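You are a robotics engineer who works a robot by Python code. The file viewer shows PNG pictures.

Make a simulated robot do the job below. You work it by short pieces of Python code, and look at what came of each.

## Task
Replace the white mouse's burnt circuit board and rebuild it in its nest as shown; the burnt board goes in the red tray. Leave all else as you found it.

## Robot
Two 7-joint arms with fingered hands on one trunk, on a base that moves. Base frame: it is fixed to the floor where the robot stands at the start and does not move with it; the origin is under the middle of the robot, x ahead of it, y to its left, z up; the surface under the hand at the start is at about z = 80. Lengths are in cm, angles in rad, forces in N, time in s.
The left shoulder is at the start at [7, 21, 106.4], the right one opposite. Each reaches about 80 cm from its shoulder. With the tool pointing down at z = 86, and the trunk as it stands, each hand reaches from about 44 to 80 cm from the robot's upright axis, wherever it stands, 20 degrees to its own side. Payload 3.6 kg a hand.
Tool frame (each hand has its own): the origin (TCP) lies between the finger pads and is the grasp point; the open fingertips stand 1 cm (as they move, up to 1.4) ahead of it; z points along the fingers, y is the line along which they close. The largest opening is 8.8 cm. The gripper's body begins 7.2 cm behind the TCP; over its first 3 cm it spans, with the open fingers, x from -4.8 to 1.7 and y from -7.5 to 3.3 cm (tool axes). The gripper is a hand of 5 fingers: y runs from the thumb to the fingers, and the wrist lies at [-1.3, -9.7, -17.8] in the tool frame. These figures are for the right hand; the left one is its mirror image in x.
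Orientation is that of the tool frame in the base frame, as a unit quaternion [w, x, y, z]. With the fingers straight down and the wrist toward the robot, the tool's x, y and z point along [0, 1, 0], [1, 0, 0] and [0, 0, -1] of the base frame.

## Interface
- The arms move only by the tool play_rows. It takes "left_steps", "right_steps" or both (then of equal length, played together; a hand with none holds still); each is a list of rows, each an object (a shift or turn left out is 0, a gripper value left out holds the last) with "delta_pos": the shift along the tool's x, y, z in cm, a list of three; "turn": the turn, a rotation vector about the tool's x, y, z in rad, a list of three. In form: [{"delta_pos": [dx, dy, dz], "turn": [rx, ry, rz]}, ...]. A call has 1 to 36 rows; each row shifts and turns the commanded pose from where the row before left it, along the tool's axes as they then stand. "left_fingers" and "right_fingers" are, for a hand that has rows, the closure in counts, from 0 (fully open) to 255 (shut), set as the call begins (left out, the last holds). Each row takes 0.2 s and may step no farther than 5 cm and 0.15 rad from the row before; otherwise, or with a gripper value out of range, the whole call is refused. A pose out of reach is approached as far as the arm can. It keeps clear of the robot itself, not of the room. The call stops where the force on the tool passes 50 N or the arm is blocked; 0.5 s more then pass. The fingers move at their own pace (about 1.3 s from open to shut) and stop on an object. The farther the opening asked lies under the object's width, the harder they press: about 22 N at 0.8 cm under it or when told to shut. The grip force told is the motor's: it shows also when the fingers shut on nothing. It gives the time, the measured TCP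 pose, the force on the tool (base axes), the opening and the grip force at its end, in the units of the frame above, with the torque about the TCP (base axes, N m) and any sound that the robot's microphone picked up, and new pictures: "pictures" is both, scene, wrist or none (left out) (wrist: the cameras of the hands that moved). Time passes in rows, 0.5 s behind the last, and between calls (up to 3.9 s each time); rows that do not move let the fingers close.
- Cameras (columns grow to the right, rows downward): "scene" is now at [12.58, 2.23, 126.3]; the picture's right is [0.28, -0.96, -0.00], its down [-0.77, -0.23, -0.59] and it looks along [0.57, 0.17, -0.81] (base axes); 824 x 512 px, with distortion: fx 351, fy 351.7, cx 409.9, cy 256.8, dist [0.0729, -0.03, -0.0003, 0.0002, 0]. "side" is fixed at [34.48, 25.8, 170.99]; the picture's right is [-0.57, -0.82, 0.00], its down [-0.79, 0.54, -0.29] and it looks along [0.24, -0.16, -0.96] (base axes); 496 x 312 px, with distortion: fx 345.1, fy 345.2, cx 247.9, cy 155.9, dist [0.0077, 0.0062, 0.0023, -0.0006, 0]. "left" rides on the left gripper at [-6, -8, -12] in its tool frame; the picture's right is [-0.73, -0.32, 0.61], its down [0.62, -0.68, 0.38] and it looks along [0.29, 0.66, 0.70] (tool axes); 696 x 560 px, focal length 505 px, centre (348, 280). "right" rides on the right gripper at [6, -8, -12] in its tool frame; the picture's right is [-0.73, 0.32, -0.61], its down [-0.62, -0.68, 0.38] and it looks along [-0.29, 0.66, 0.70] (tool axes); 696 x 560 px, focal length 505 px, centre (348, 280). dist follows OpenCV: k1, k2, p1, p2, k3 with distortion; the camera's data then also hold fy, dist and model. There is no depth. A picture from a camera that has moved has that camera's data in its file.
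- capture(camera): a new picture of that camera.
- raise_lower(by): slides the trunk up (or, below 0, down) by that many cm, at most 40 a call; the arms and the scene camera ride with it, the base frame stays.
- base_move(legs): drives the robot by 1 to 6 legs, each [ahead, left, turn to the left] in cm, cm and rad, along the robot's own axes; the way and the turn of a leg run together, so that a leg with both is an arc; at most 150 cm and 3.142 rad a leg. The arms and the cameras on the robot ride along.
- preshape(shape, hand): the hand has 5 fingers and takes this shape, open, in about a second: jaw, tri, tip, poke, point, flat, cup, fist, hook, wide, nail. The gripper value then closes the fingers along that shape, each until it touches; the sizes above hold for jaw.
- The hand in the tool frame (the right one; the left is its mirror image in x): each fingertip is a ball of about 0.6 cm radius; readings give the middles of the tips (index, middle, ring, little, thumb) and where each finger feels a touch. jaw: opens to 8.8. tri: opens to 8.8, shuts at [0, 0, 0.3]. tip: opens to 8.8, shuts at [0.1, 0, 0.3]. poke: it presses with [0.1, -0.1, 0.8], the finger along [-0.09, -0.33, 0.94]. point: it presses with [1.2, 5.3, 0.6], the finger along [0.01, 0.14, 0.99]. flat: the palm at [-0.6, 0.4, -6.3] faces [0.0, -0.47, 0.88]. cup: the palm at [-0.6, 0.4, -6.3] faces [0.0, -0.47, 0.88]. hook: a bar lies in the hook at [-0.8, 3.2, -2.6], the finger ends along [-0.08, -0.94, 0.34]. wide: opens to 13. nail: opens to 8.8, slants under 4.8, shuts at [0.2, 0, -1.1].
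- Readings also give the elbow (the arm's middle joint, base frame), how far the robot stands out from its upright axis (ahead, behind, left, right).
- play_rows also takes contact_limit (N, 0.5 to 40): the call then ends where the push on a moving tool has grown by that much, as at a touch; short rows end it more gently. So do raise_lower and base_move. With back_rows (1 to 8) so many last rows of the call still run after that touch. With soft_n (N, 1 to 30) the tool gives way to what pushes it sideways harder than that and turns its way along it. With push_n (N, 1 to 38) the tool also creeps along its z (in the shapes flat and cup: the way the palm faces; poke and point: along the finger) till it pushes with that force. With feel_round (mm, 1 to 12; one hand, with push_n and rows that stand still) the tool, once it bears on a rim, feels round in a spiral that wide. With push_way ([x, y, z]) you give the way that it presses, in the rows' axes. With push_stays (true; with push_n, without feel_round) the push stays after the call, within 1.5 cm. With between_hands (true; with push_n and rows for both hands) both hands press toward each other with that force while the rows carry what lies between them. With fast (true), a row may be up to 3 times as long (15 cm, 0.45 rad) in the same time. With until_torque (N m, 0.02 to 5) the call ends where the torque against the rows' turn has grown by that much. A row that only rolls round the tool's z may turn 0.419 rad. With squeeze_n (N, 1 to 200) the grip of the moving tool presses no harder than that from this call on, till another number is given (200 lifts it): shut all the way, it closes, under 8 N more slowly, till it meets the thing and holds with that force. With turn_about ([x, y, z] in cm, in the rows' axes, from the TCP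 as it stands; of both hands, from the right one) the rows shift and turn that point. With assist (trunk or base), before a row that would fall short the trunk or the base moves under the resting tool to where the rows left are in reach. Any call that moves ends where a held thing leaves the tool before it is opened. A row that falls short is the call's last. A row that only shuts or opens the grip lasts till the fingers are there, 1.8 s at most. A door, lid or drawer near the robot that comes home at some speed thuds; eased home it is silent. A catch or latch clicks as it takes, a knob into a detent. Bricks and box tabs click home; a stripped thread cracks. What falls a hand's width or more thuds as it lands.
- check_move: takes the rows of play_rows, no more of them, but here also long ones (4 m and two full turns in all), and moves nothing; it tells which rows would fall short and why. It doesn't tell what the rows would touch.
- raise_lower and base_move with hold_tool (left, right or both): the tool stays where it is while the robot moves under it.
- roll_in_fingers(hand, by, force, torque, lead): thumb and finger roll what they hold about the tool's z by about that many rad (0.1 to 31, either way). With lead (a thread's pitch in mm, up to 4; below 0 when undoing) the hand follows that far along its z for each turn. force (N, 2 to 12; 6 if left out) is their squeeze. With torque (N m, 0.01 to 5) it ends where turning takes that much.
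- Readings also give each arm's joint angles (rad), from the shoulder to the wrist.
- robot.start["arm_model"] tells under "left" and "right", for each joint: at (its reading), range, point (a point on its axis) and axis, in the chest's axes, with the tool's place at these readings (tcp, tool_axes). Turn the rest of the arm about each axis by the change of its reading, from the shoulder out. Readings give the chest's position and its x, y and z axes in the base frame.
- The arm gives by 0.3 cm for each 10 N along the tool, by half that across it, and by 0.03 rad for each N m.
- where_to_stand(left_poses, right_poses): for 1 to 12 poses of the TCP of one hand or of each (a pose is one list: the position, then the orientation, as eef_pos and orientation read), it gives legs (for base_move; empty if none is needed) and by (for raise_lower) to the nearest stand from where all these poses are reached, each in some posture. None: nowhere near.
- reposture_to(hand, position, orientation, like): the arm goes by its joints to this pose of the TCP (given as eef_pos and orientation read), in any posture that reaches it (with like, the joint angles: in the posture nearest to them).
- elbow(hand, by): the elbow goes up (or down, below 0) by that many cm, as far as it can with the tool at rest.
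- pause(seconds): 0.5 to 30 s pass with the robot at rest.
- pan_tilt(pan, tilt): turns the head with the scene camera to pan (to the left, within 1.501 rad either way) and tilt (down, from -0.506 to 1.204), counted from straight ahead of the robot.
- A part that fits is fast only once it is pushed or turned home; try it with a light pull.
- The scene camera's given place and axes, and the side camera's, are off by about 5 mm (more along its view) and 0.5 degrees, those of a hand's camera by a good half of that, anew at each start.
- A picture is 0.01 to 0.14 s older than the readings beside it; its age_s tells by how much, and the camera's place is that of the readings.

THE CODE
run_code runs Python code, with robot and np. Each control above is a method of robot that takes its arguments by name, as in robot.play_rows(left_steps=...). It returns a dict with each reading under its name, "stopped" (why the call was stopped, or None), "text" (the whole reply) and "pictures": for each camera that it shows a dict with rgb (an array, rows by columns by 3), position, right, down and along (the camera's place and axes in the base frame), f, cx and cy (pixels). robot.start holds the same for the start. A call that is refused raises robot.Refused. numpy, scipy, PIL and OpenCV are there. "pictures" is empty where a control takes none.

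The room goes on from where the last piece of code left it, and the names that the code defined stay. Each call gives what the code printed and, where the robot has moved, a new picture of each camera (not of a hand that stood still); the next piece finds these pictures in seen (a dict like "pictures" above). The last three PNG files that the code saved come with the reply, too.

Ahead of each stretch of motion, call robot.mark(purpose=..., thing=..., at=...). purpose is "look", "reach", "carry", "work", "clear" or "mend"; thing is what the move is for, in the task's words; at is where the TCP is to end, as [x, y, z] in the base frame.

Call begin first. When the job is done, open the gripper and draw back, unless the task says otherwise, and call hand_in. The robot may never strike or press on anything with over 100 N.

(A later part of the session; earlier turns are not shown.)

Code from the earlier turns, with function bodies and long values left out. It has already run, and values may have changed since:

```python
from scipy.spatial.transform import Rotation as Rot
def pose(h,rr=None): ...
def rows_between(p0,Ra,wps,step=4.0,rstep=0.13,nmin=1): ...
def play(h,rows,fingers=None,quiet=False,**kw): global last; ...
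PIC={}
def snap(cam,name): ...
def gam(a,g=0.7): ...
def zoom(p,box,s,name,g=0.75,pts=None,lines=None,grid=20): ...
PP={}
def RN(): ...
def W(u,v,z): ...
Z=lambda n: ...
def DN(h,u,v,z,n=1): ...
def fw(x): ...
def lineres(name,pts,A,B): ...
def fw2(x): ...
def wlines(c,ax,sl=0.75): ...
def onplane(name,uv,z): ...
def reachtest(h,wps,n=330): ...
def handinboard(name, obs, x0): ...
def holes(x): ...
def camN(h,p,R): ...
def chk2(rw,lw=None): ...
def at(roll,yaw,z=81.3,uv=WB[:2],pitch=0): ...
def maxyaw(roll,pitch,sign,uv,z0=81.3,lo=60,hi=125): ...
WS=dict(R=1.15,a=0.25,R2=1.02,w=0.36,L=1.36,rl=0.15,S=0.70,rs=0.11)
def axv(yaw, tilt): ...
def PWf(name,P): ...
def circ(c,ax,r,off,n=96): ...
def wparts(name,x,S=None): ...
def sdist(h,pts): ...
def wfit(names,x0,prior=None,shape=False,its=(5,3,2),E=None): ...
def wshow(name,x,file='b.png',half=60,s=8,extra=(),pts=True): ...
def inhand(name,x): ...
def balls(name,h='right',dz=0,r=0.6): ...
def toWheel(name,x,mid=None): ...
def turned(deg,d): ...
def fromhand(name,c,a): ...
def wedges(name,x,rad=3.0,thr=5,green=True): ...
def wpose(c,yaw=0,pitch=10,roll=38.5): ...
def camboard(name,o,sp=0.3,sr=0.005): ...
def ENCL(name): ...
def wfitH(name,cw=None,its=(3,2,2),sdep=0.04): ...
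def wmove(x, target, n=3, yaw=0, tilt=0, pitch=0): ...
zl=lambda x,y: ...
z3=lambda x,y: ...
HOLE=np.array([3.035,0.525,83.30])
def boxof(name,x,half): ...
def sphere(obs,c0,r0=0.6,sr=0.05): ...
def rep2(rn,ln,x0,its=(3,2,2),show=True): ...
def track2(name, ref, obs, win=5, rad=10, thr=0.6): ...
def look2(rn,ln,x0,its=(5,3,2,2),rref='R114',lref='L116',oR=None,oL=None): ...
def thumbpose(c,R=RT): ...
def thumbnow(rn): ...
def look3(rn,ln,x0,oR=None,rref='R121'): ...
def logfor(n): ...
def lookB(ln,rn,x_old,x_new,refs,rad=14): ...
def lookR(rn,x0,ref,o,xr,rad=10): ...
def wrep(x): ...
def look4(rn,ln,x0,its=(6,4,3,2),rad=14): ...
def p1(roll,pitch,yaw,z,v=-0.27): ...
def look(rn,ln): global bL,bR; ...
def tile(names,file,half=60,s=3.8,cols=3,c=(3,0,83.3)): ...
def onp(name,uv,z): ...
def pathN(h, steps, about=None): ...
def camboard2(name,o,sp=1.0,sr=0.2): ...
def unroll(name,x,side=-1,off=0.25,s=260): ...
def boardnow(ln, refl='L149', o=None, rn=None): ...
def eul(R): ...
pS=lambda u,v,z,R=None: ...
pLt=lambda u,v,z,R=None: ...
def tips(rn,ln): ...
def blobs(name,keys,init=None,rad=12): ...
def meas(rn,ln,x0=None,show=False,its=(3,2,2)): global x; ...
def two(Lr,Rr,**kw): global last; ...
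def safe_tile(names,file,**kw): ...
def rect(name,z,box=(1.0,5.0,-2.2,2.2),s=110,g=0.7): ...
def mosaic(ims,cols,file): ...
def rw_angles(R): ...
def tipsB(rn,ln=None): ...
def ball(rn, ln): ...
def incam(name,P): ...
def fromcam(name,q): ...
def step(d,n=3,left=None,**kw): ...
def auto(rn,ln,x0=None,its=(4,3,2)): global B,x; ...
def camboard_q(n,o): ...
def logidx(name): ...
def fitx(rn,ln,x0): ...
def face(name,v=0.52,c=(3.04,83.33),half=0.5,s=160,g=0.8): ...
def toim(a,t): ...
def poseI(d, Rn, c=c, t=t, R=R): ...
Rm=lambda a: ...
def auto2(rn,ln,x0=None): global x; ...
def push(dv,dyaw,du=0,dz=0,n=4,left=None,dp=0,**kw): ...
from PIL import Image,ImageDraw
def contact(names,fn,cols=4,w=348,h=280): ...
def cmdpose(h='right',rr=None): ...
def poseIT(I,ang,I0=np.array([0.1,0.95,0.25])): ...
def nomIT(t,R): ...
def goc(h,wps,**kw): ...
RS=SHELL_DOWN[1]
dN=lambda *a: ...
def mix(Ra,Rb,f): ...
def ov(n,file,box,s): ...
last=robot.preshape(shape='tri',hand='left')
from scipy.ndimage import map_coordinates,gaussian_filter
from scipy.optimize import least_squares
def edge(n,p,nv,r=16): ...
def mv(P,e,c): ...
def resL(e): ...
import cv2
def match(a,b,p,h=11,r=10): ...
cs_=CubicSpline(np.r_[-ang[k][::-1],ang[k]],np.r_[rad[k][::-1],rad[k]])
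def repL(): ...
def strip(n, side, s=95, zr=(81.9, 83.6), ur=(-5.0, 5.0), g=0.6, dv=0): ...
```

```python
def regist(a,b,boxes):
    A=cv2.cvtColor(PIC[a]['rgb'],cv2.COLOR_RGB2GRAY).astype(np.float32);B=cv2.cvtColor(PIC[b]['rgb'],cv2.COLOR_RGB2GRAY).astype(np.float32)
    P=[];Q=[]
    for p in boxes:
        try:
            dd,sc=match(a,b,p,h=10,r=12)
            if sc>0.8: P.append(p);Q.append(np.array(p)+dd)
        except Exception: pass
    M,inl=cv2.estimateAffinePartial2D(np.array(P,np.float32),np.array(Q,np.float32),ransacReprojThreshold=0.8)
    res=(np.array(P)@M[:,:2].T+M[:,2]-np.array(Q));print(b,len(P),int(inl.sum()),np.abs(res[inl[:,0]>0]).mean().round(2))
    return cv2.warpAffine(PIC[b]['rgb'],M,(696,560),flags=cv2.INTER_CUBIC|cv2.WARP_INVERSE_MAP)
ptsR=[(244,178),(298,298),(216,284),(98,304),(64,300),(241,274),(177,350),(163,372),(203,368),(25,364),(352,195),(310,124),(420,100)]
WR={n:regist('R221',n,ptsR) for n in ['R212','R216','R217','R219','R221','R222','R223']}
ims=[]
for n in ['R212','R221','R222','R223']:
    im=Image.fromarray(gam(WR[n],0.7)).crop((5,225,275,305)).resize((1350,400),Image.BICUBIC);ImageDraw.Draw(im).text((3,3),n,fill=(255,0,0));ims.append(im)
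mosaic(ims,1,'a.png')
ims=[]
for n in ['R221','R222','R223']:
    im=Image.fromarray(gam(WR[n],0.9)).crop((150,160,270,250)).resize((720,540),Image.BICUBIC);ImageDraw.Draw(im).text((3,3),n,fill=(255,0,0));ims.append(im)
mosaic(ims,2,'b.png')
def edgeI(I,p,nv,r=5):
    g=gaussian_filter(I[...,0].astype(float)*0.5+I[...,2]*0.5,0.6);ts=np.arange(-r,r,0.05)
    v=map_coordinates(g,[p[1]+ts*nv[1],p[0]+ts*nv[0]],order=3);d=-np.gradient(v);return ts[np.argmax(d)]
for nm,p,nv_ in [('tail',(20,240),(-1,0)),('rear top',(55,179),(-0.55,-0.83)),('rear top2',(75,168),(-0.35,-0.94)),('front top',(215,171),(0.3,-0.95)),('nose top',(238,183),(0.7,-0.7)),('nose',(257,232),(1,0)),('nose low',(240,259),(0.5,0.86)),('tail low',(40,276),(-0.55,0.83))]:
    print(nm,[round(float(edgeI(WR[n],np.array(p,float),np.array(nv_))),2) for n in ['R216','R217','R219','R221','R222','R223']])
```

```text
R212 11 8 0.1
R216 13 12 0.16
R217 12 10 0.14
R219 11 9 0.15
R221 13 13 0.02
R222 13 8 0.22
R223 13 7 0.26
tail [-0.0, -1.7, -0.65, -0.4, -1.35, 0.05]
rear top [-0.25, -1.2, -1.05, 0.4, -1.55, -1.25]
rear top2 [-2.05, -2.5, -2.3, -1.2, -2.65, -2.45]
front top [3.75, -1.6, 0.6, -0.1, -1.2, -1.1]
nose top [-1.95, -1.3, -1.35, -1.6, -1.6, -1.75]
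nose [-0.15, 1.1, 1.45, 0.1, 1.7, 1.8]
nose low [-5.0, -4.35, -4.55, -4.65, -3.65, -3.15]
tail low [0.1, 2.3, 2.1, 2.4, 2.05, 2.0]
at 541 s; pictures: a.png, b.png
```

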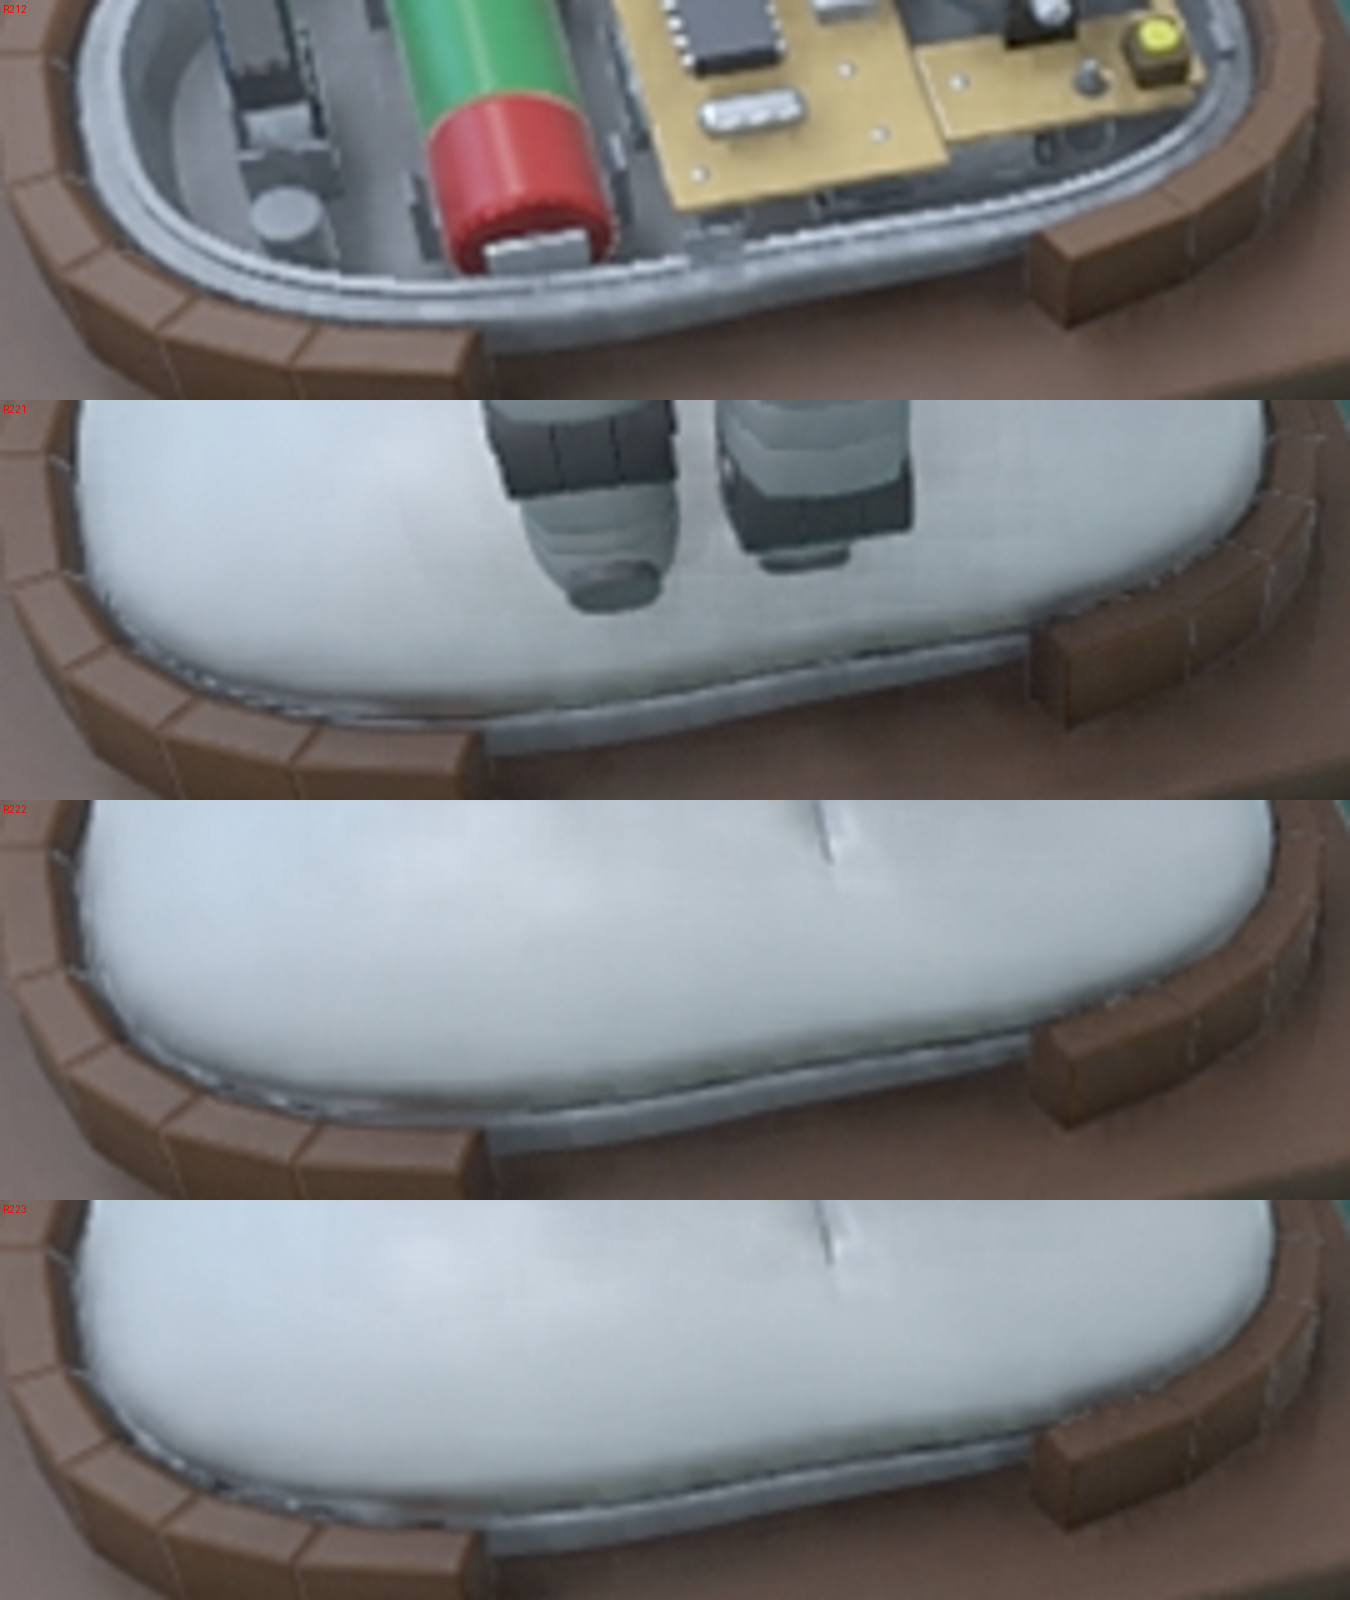

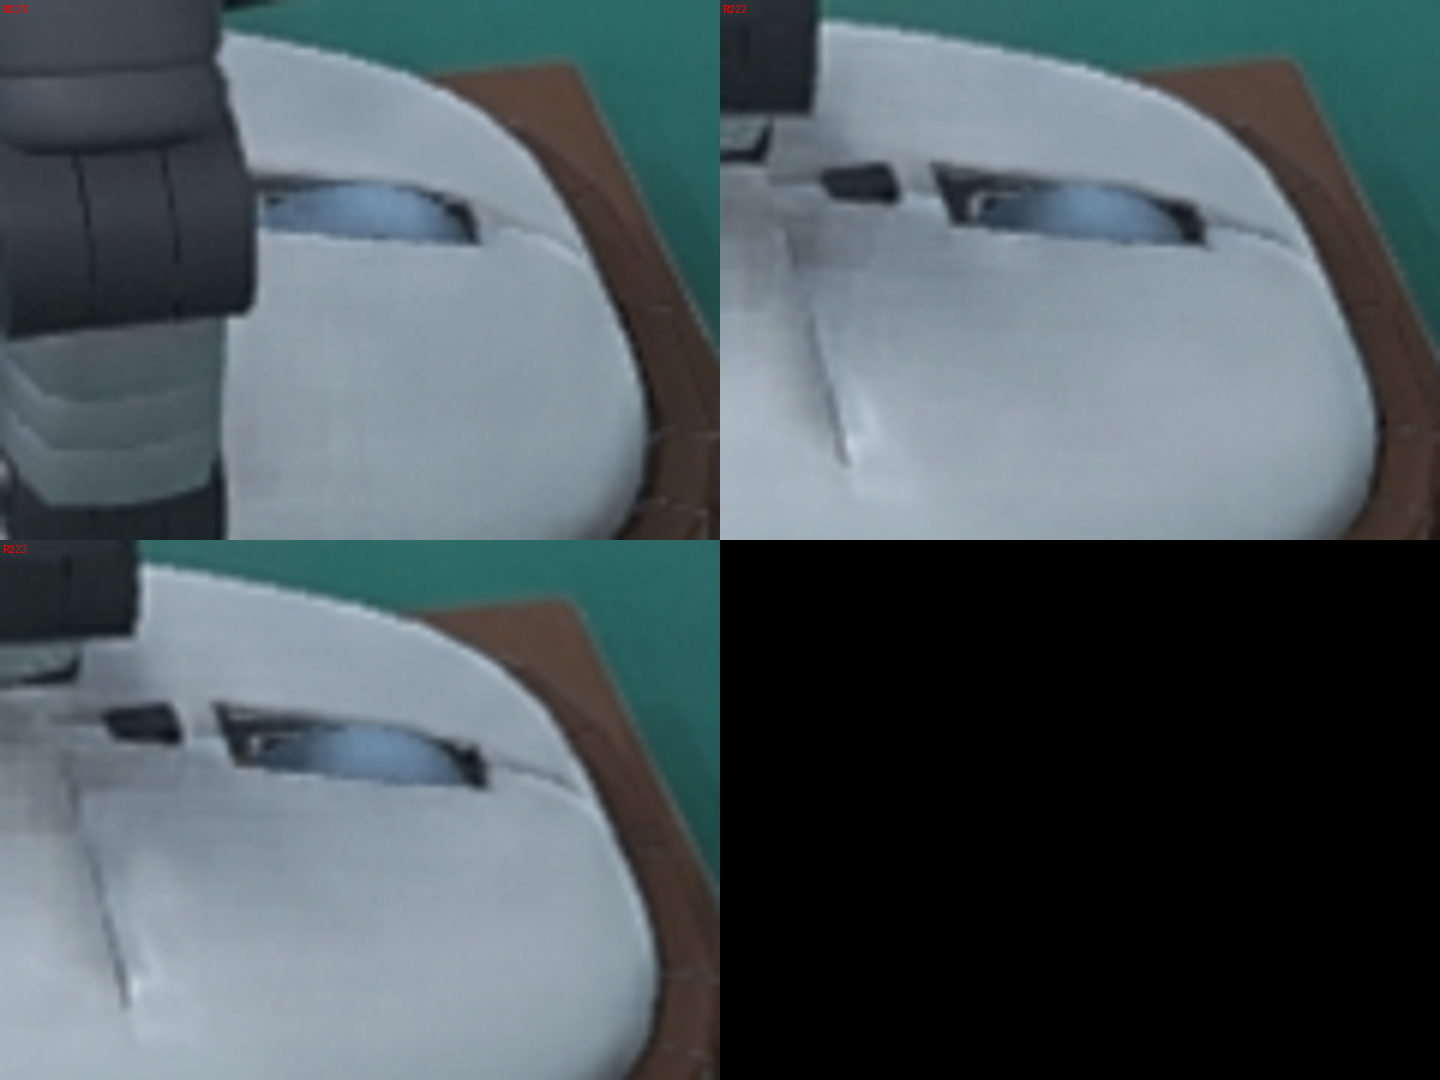

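```python
print(WS,HOLE)
o={k:np.array([245+a/8-0.5,140+b/8-0.5]) for k,(a,b) in dict(s3=(565,233),s4=(391,406),s2=(434,472),s1=(318,535),dpi=(416,541),l3=(582,694),l2=(505,738),l1=(406,786),RR=(584,184)).items()}
camboard('L212',o)
xn=wfit(['R212','L212'],np.array([3.02,0.07,83.36,0,0]),its=(3,2,2));wrep(xn)
print(PP['R21'],PP['L19'])
xo=wfit(['R21','L19'],np.array([3.04,0.07,83.33,0,0]),its=(3,2,2));wrep(xo)
wshow('R212',np.array([3.04,0.065,83.33,0,0]),'a.png',half=40,s=12,pts=False);wshow('R21',np.array([3.04,0.065,83.33,0,0]),'b.png',half=46,s=10.5,pts=False)
```

```text
{'R': np.float64(1.12), 'a': np.float64(0.248), 'R2': np.float64(1.067), 'w': np.float64(0.322), 'L': np.float64(1.355), 'rl': np.float64(0.147), 'S': np.float64(0.731), 'rs': np.float64(0.091)} [ 3.04  0.53 83.3 ]
L212 [-0.02  0.11  0.01] [-0.45  0.12 -0.08] {'s3': [-0.3, 0.1], 's4': [0.0, -0.1], 's2': [0.1, 0.1], 's1': [0.1, -0.3], 'dpi': [-0.1, 0.1], 'l3': [0.1, 0.1], 'l2': [-0.0, -0.1], 'l1': [0.0, 0.2], 'RR': [0.1, 0.0]}
wheel [ 3.01  0.05 83.33  1.34 -2.64] sd [0.01 0.01 0.01 1.11 1.31] rms px 0.51 {'R212': {'t': 40, 'l': 5, 's': 0}, 'L212': {'t': 25, 'l': 0, 's': 0}}
  tip [ 2.99  0.78 83.29] end [ 3.04 -1.3  83.39] at fork [ 3.03 -0.85 83.37]
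[-0.01 -0.02  0.02 -0.    0.    0.  ] [-0.    0.06 -0.01  0.   -0.   -0.  ]
wheel [ 3.04  0.06 83.34  0.75 -0.63] sd [0.   0.01 0.   0.36 0.43] rms px 0.49 {'R21': {'t': 69, 'l': 4, 's': 0}, 'L19': {'t': 42, 'l': 26, 's': 2}}
  tip [ 3.03  0.79 83.33] end [ 3.06 -1.29 83.35] at fork [ 3.05 -0.85 83.35]
at 541 s; pictures: a.png, b.png
```

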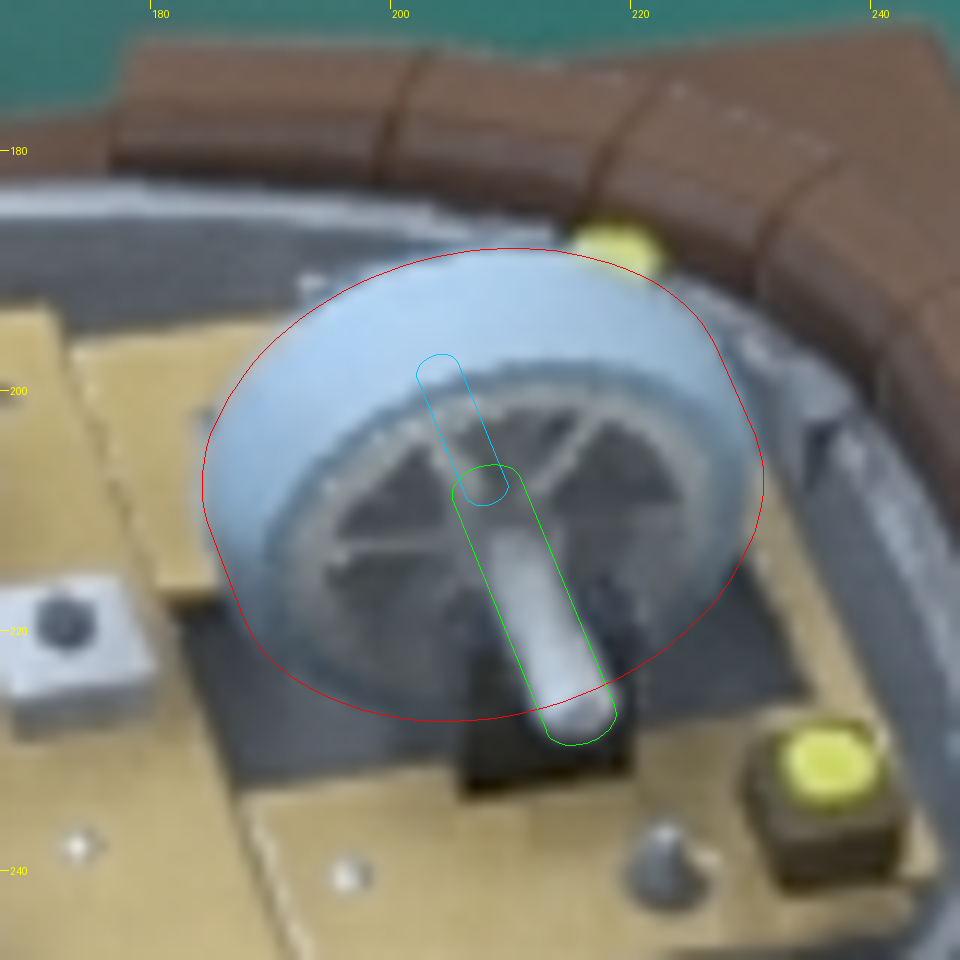

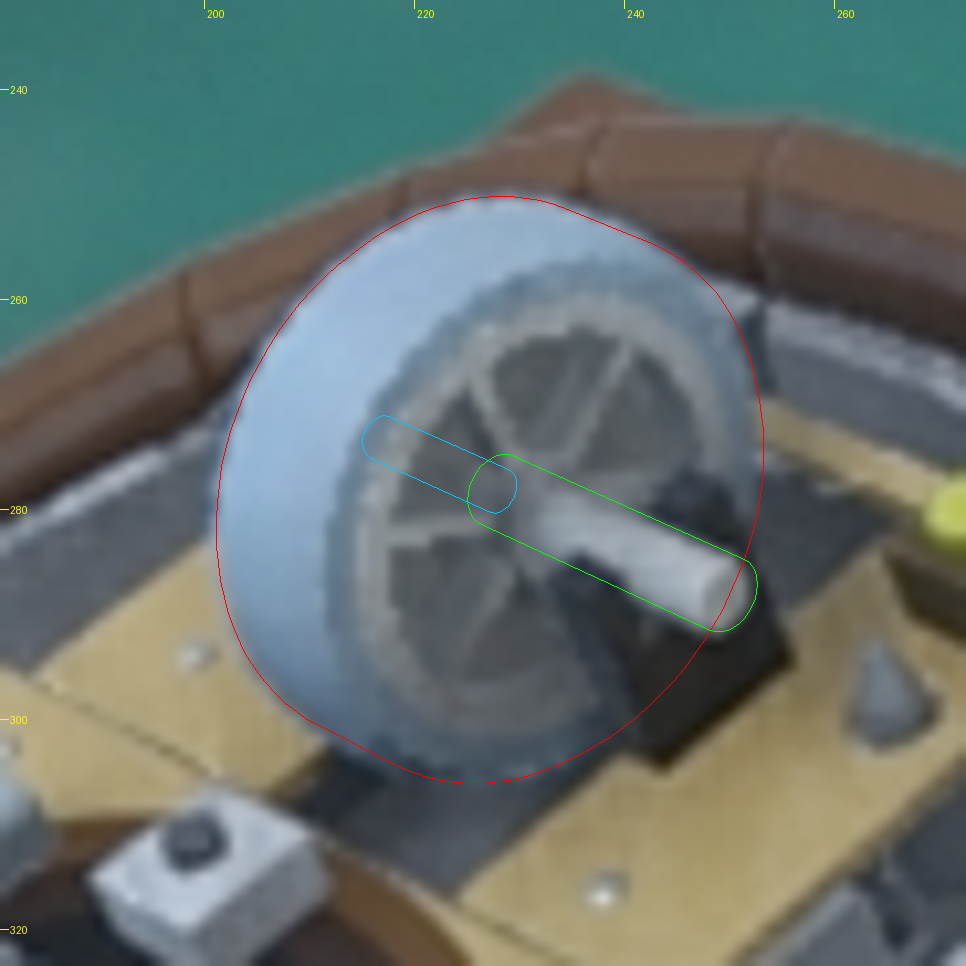

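```python
def shellview(k):
    snap('left','L%d'%k);snap('right','R%d'%k);n='R%d'%k;PP['L%d'%k]=np.zeros(6);PP[n]=np.zeros(6)
    WR[n]=regist('R221',n,ptsR)
    print({nm:round(float(edgeI(WR[n],np.array(p,float),np.array(nv_),r=3.5)),2) for nm,p,nv_ in [('rear top',(55,179),(-0.55,-0.83)),('rear top2',(75,170),(-0.35,-0.94)),('front top',(215,171),(0.3,-0.95)),('nose top',(238,183),(0.7,-0.7)),('nose',(257,232),(1,0))]})
    zoom(PIC['L%d'%k],(230,220,620,560),2.9,'a.png');zoom(PIC[n],(0,110,290,320),4.4,'b.png')
play('left',DN('left',-0.55,0.6,0.1,6)+Z(2),quiet=True);repL()
shellview(224)
```

```text
[-0.75  0.85 86.01] F [ 4.4  3.6 39.9] M [21.  0. -2.] gap 0.03 22.2 [(0, [-1.07, 0.97, 85.45]), (4, [-0.63, 1.41, 85.45])] None []
R224 13 11 0.22
{'rear top': -1.8, 'rear top2': -1.25, 'front top': -1.65, 'nose top': -2.2, 'nose': 1.55}
at 543 s; pictures: scene, side, a.png, b.png
```

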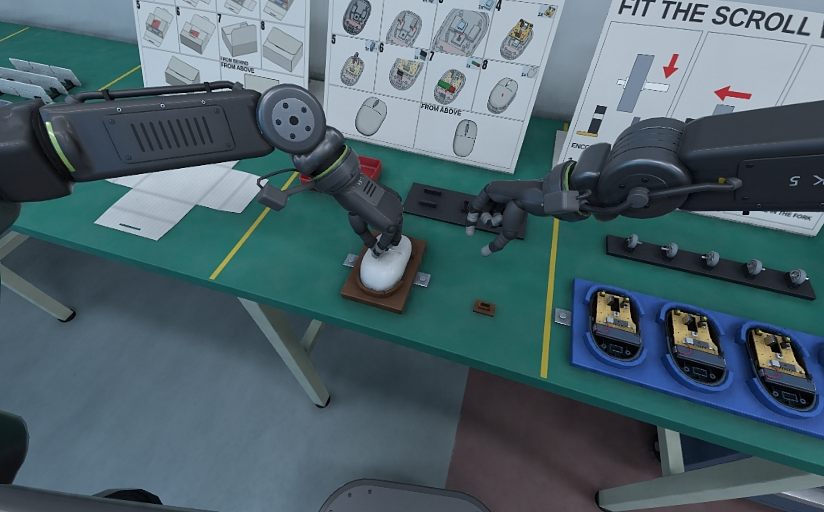

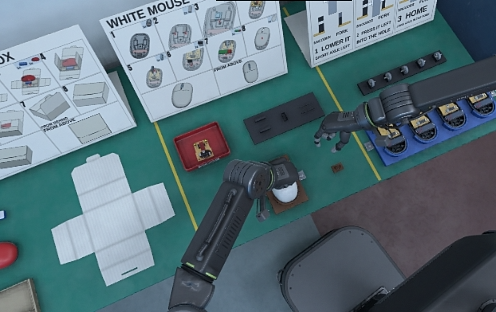

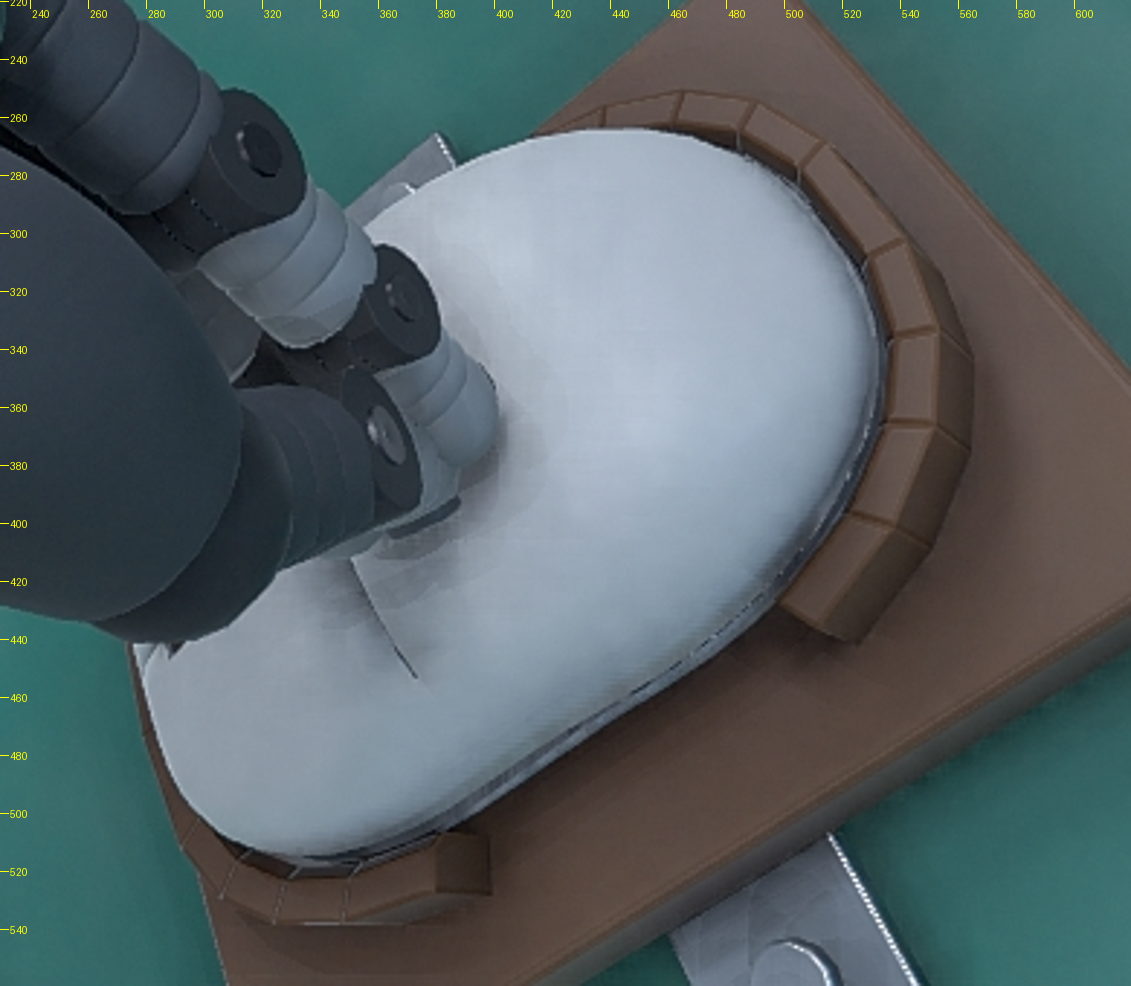

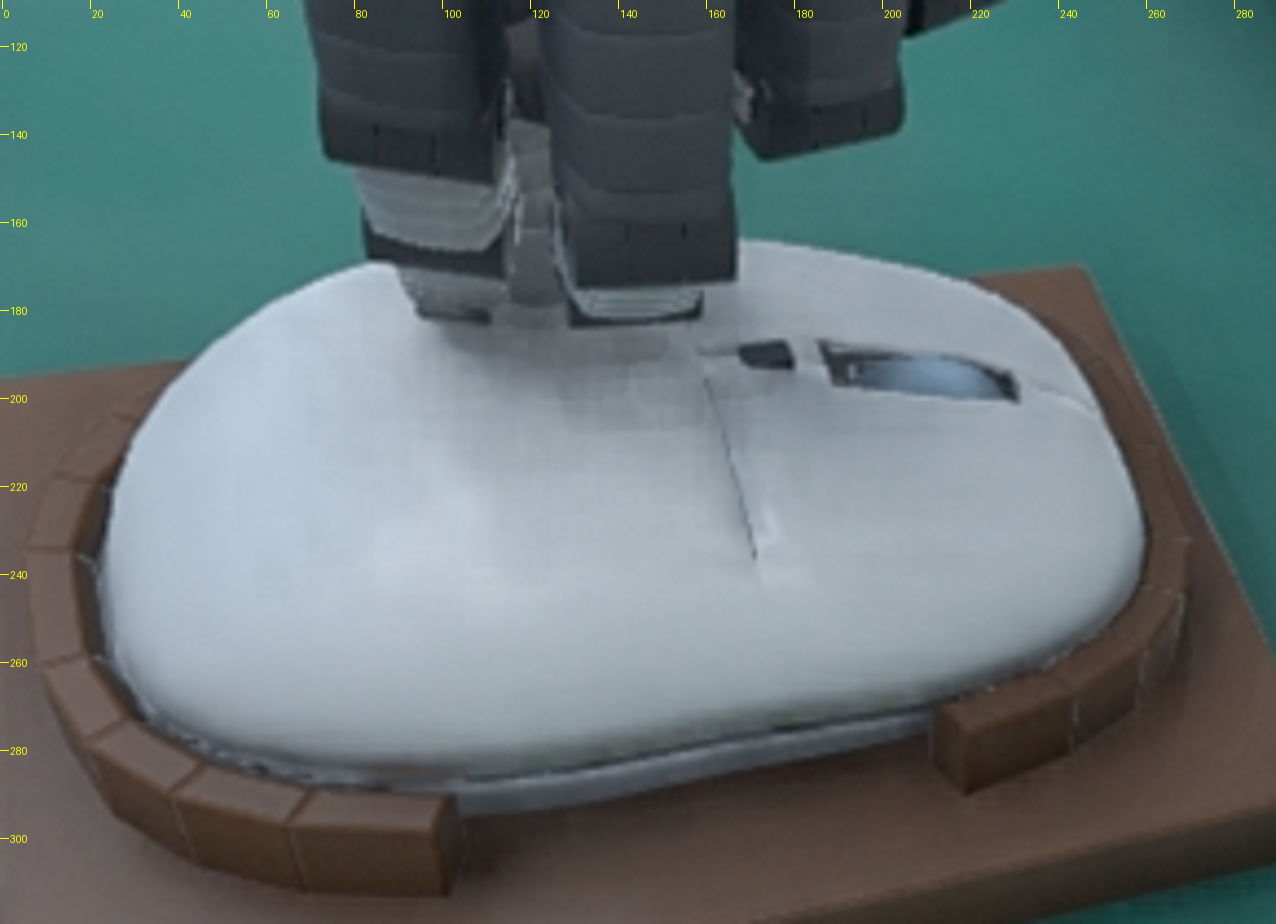

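```python
def onvv(n,uv,v):
    f=lambda x:PWf(n,[(x[0],v,x[1])])[0]-np.array(uv);x_=least_squares(f,[3,84.]).x;return np.array([x_[0],v,x_[1]]).round(2)
PP['R224']=np.zeros(6)
for k,(a,b,v) in dict(slotRL=(820,341,0.6),slotRR=(833,386,-0.3),slotFR=(1019,402,-0.3),slotFL=(1010,372,0.6),slotMR=(925,394,-0.3),button=(767,355,0.15),split0=(700,348,0.15),splitF=(1095,415,0.15)).items():
    print(k,onvv('R224',(a/4.4-0.5,110+b/4.4-0.5),v))
print(last['left_fingertips'])
Rp=Rot.from_rotvec(RN()@np.radians([0,15,0])).as_matrix()@RS
print(reachtest('left',[(W(-0.5,0.5,87),RS),(W(3.2,0.1,86.3),Rp),(W(3.0,0.1,83.3),Rp)]))
```

```text
slotRL [ 2.07  0.6  84.68]
slotRR [ 1.97 -0.3  84.87]
slotFR [ 4.06 -0.3  84.26]
slotFL [ 4.27  0.6  83.85]
slotMR [ 2.98 -0.3  84.57]
button [ 1.39  0.15 85.  ]
split0 [ 0.71  0.15 85.21]
splitF [ 5.2   0.15 83.41]
[[-0.6, -0.26, 0.22], [0.79, -0.35, 0.01], [2.06, -0.37, -5.51], [3.17, -0.47, -5.83], [0.16, -0.3, 0.19]]
every row is in reach
at 543 s; pictures: scene, side
```

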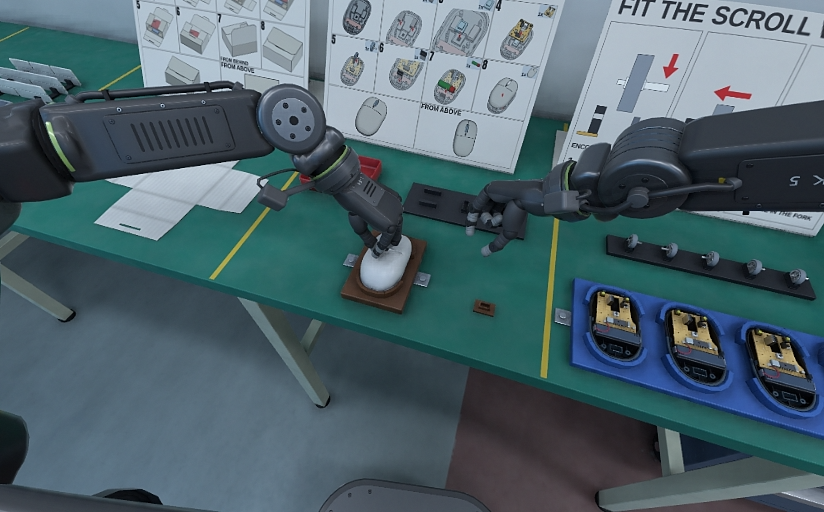

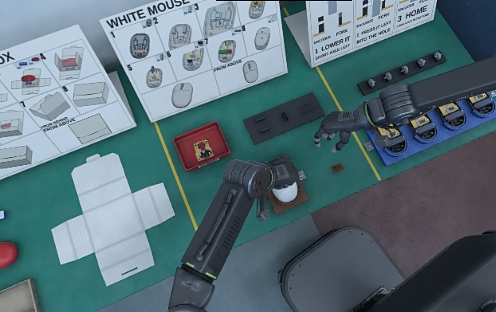

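```python
t,R=pose('left')
robot.mark(purpose='reach',thing="the white mouse's top shell",at=[float(a) for a in W(3.2,0.15,85.9)])
rows=DN('left',0.15,-0.15,1.9,3)+rows_between(t+dN(0,0,0.1),R,[(t+dN(0.5,-0.2,0.9),R,1),(W(2.2,0.2,86.7),mix(R,Rp,0.7),2),(W(3.25,0.1,86.1),Rp,2)])
play('left',rows,quiet=True);repL()
shellview(225)
```

```text
[ 3.22 -0.09 86.12] F [ 0.2 -0.3  1.2] M [-1. -2.  1.] gap 0.03 21.9 [] None []
R225 11 8 0.11
{'rear top': 0.65, 'rear top2': 0.8, 'front top': -0.95, 'nose top': 0.3, 'nose': 0.3}
at 545 s; pictures: scene, left, side, a.png, b.png
```

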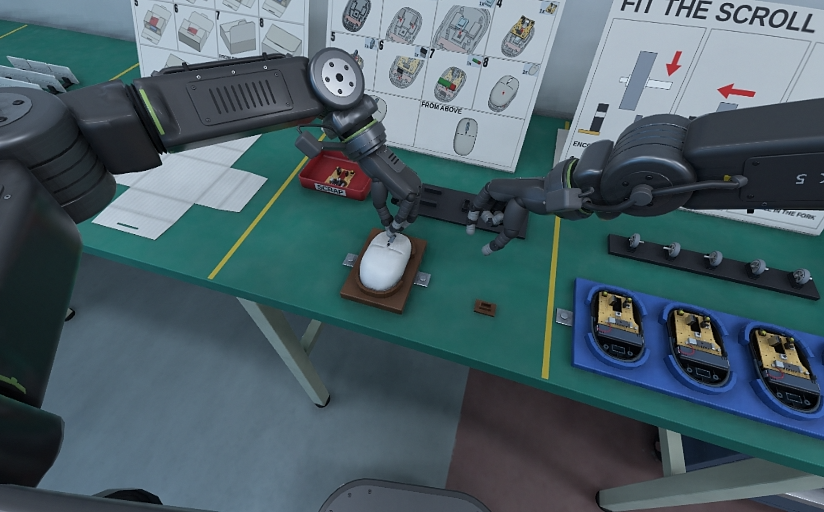

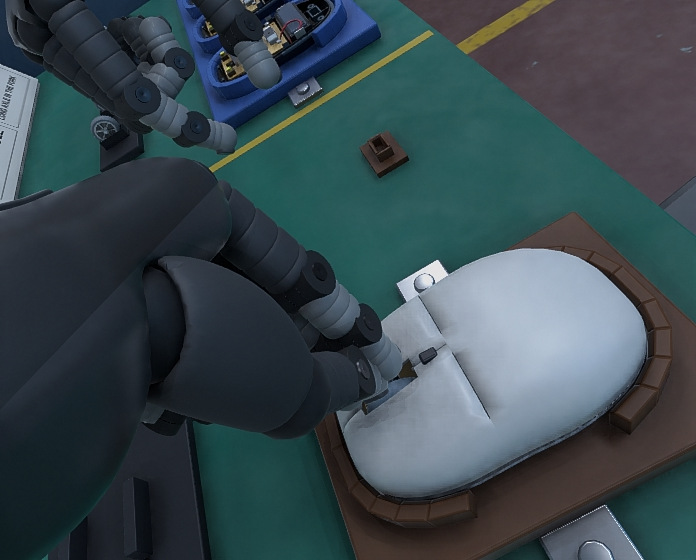

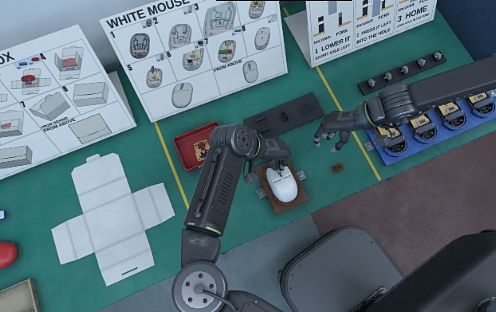

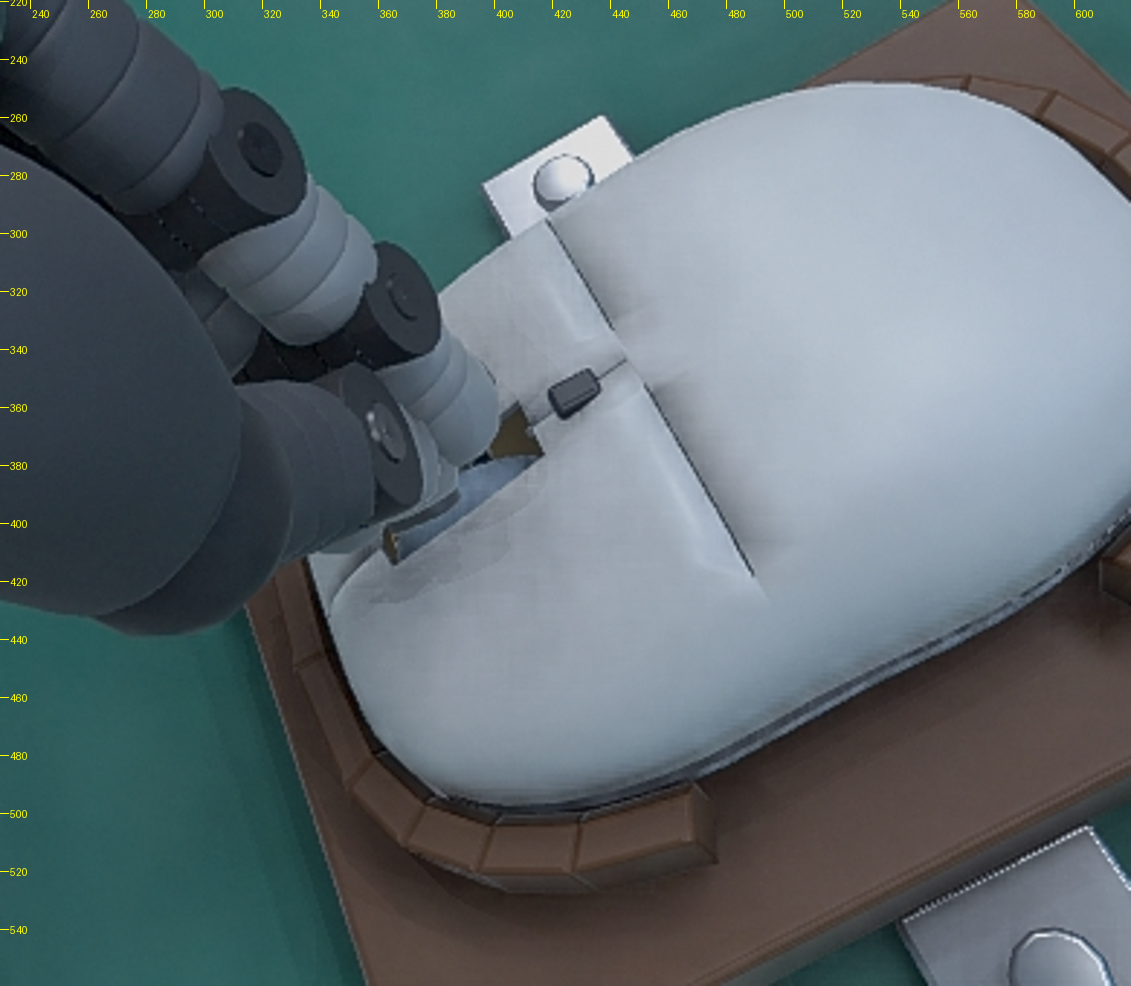

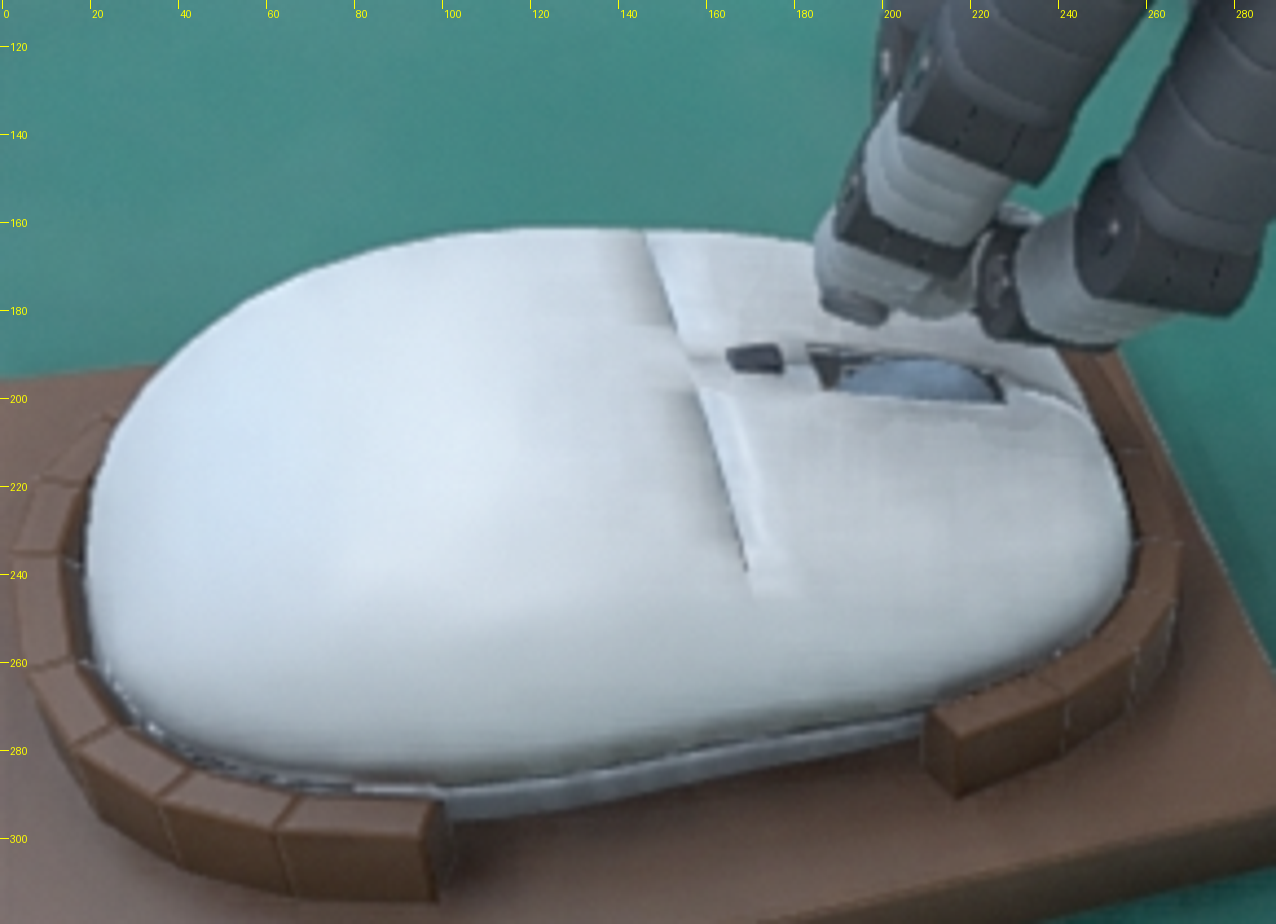

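```python
robot.mark(purpose='work',thing="the white mouse's top shell",at=[float(a) for a in W(3.15,0.15,85.0)])
play('left',DN('left',0,0.22,0,2)+DN('left',-0.05,0,-0.7,3)+DN('left',0,0,-1.3,10)+Z(2),fingers=220,contact_limit=34,quiet=True);repL();print(last['left_fingertips'])
shellview(226)
```

```text
[ 3.27  0.17 85.36] F [ 4.7  2.5 29. ] M [ 9. 26. -9.] gap 1.29 4.4 [(0, [2.04, -1.01, 84.79]), (4, [2.56, 1.84, 84.45])] None []
[[-0.68, 1.23, 0.31], [0.77, 0.87, 0.18], [2.12, -0.62, -4.9], [3.08, -0.68, -5.4], [-0.09, -1.24, 0.15]]
R226 11 8 0.09
{'rear top': -1.05, 'rear top2': -0.55, 'front top': 1.5, 'nose top': -2.05, 'nose': 0.9}
at 549 s; pictures: scene, left, side, a.png, b.png
```

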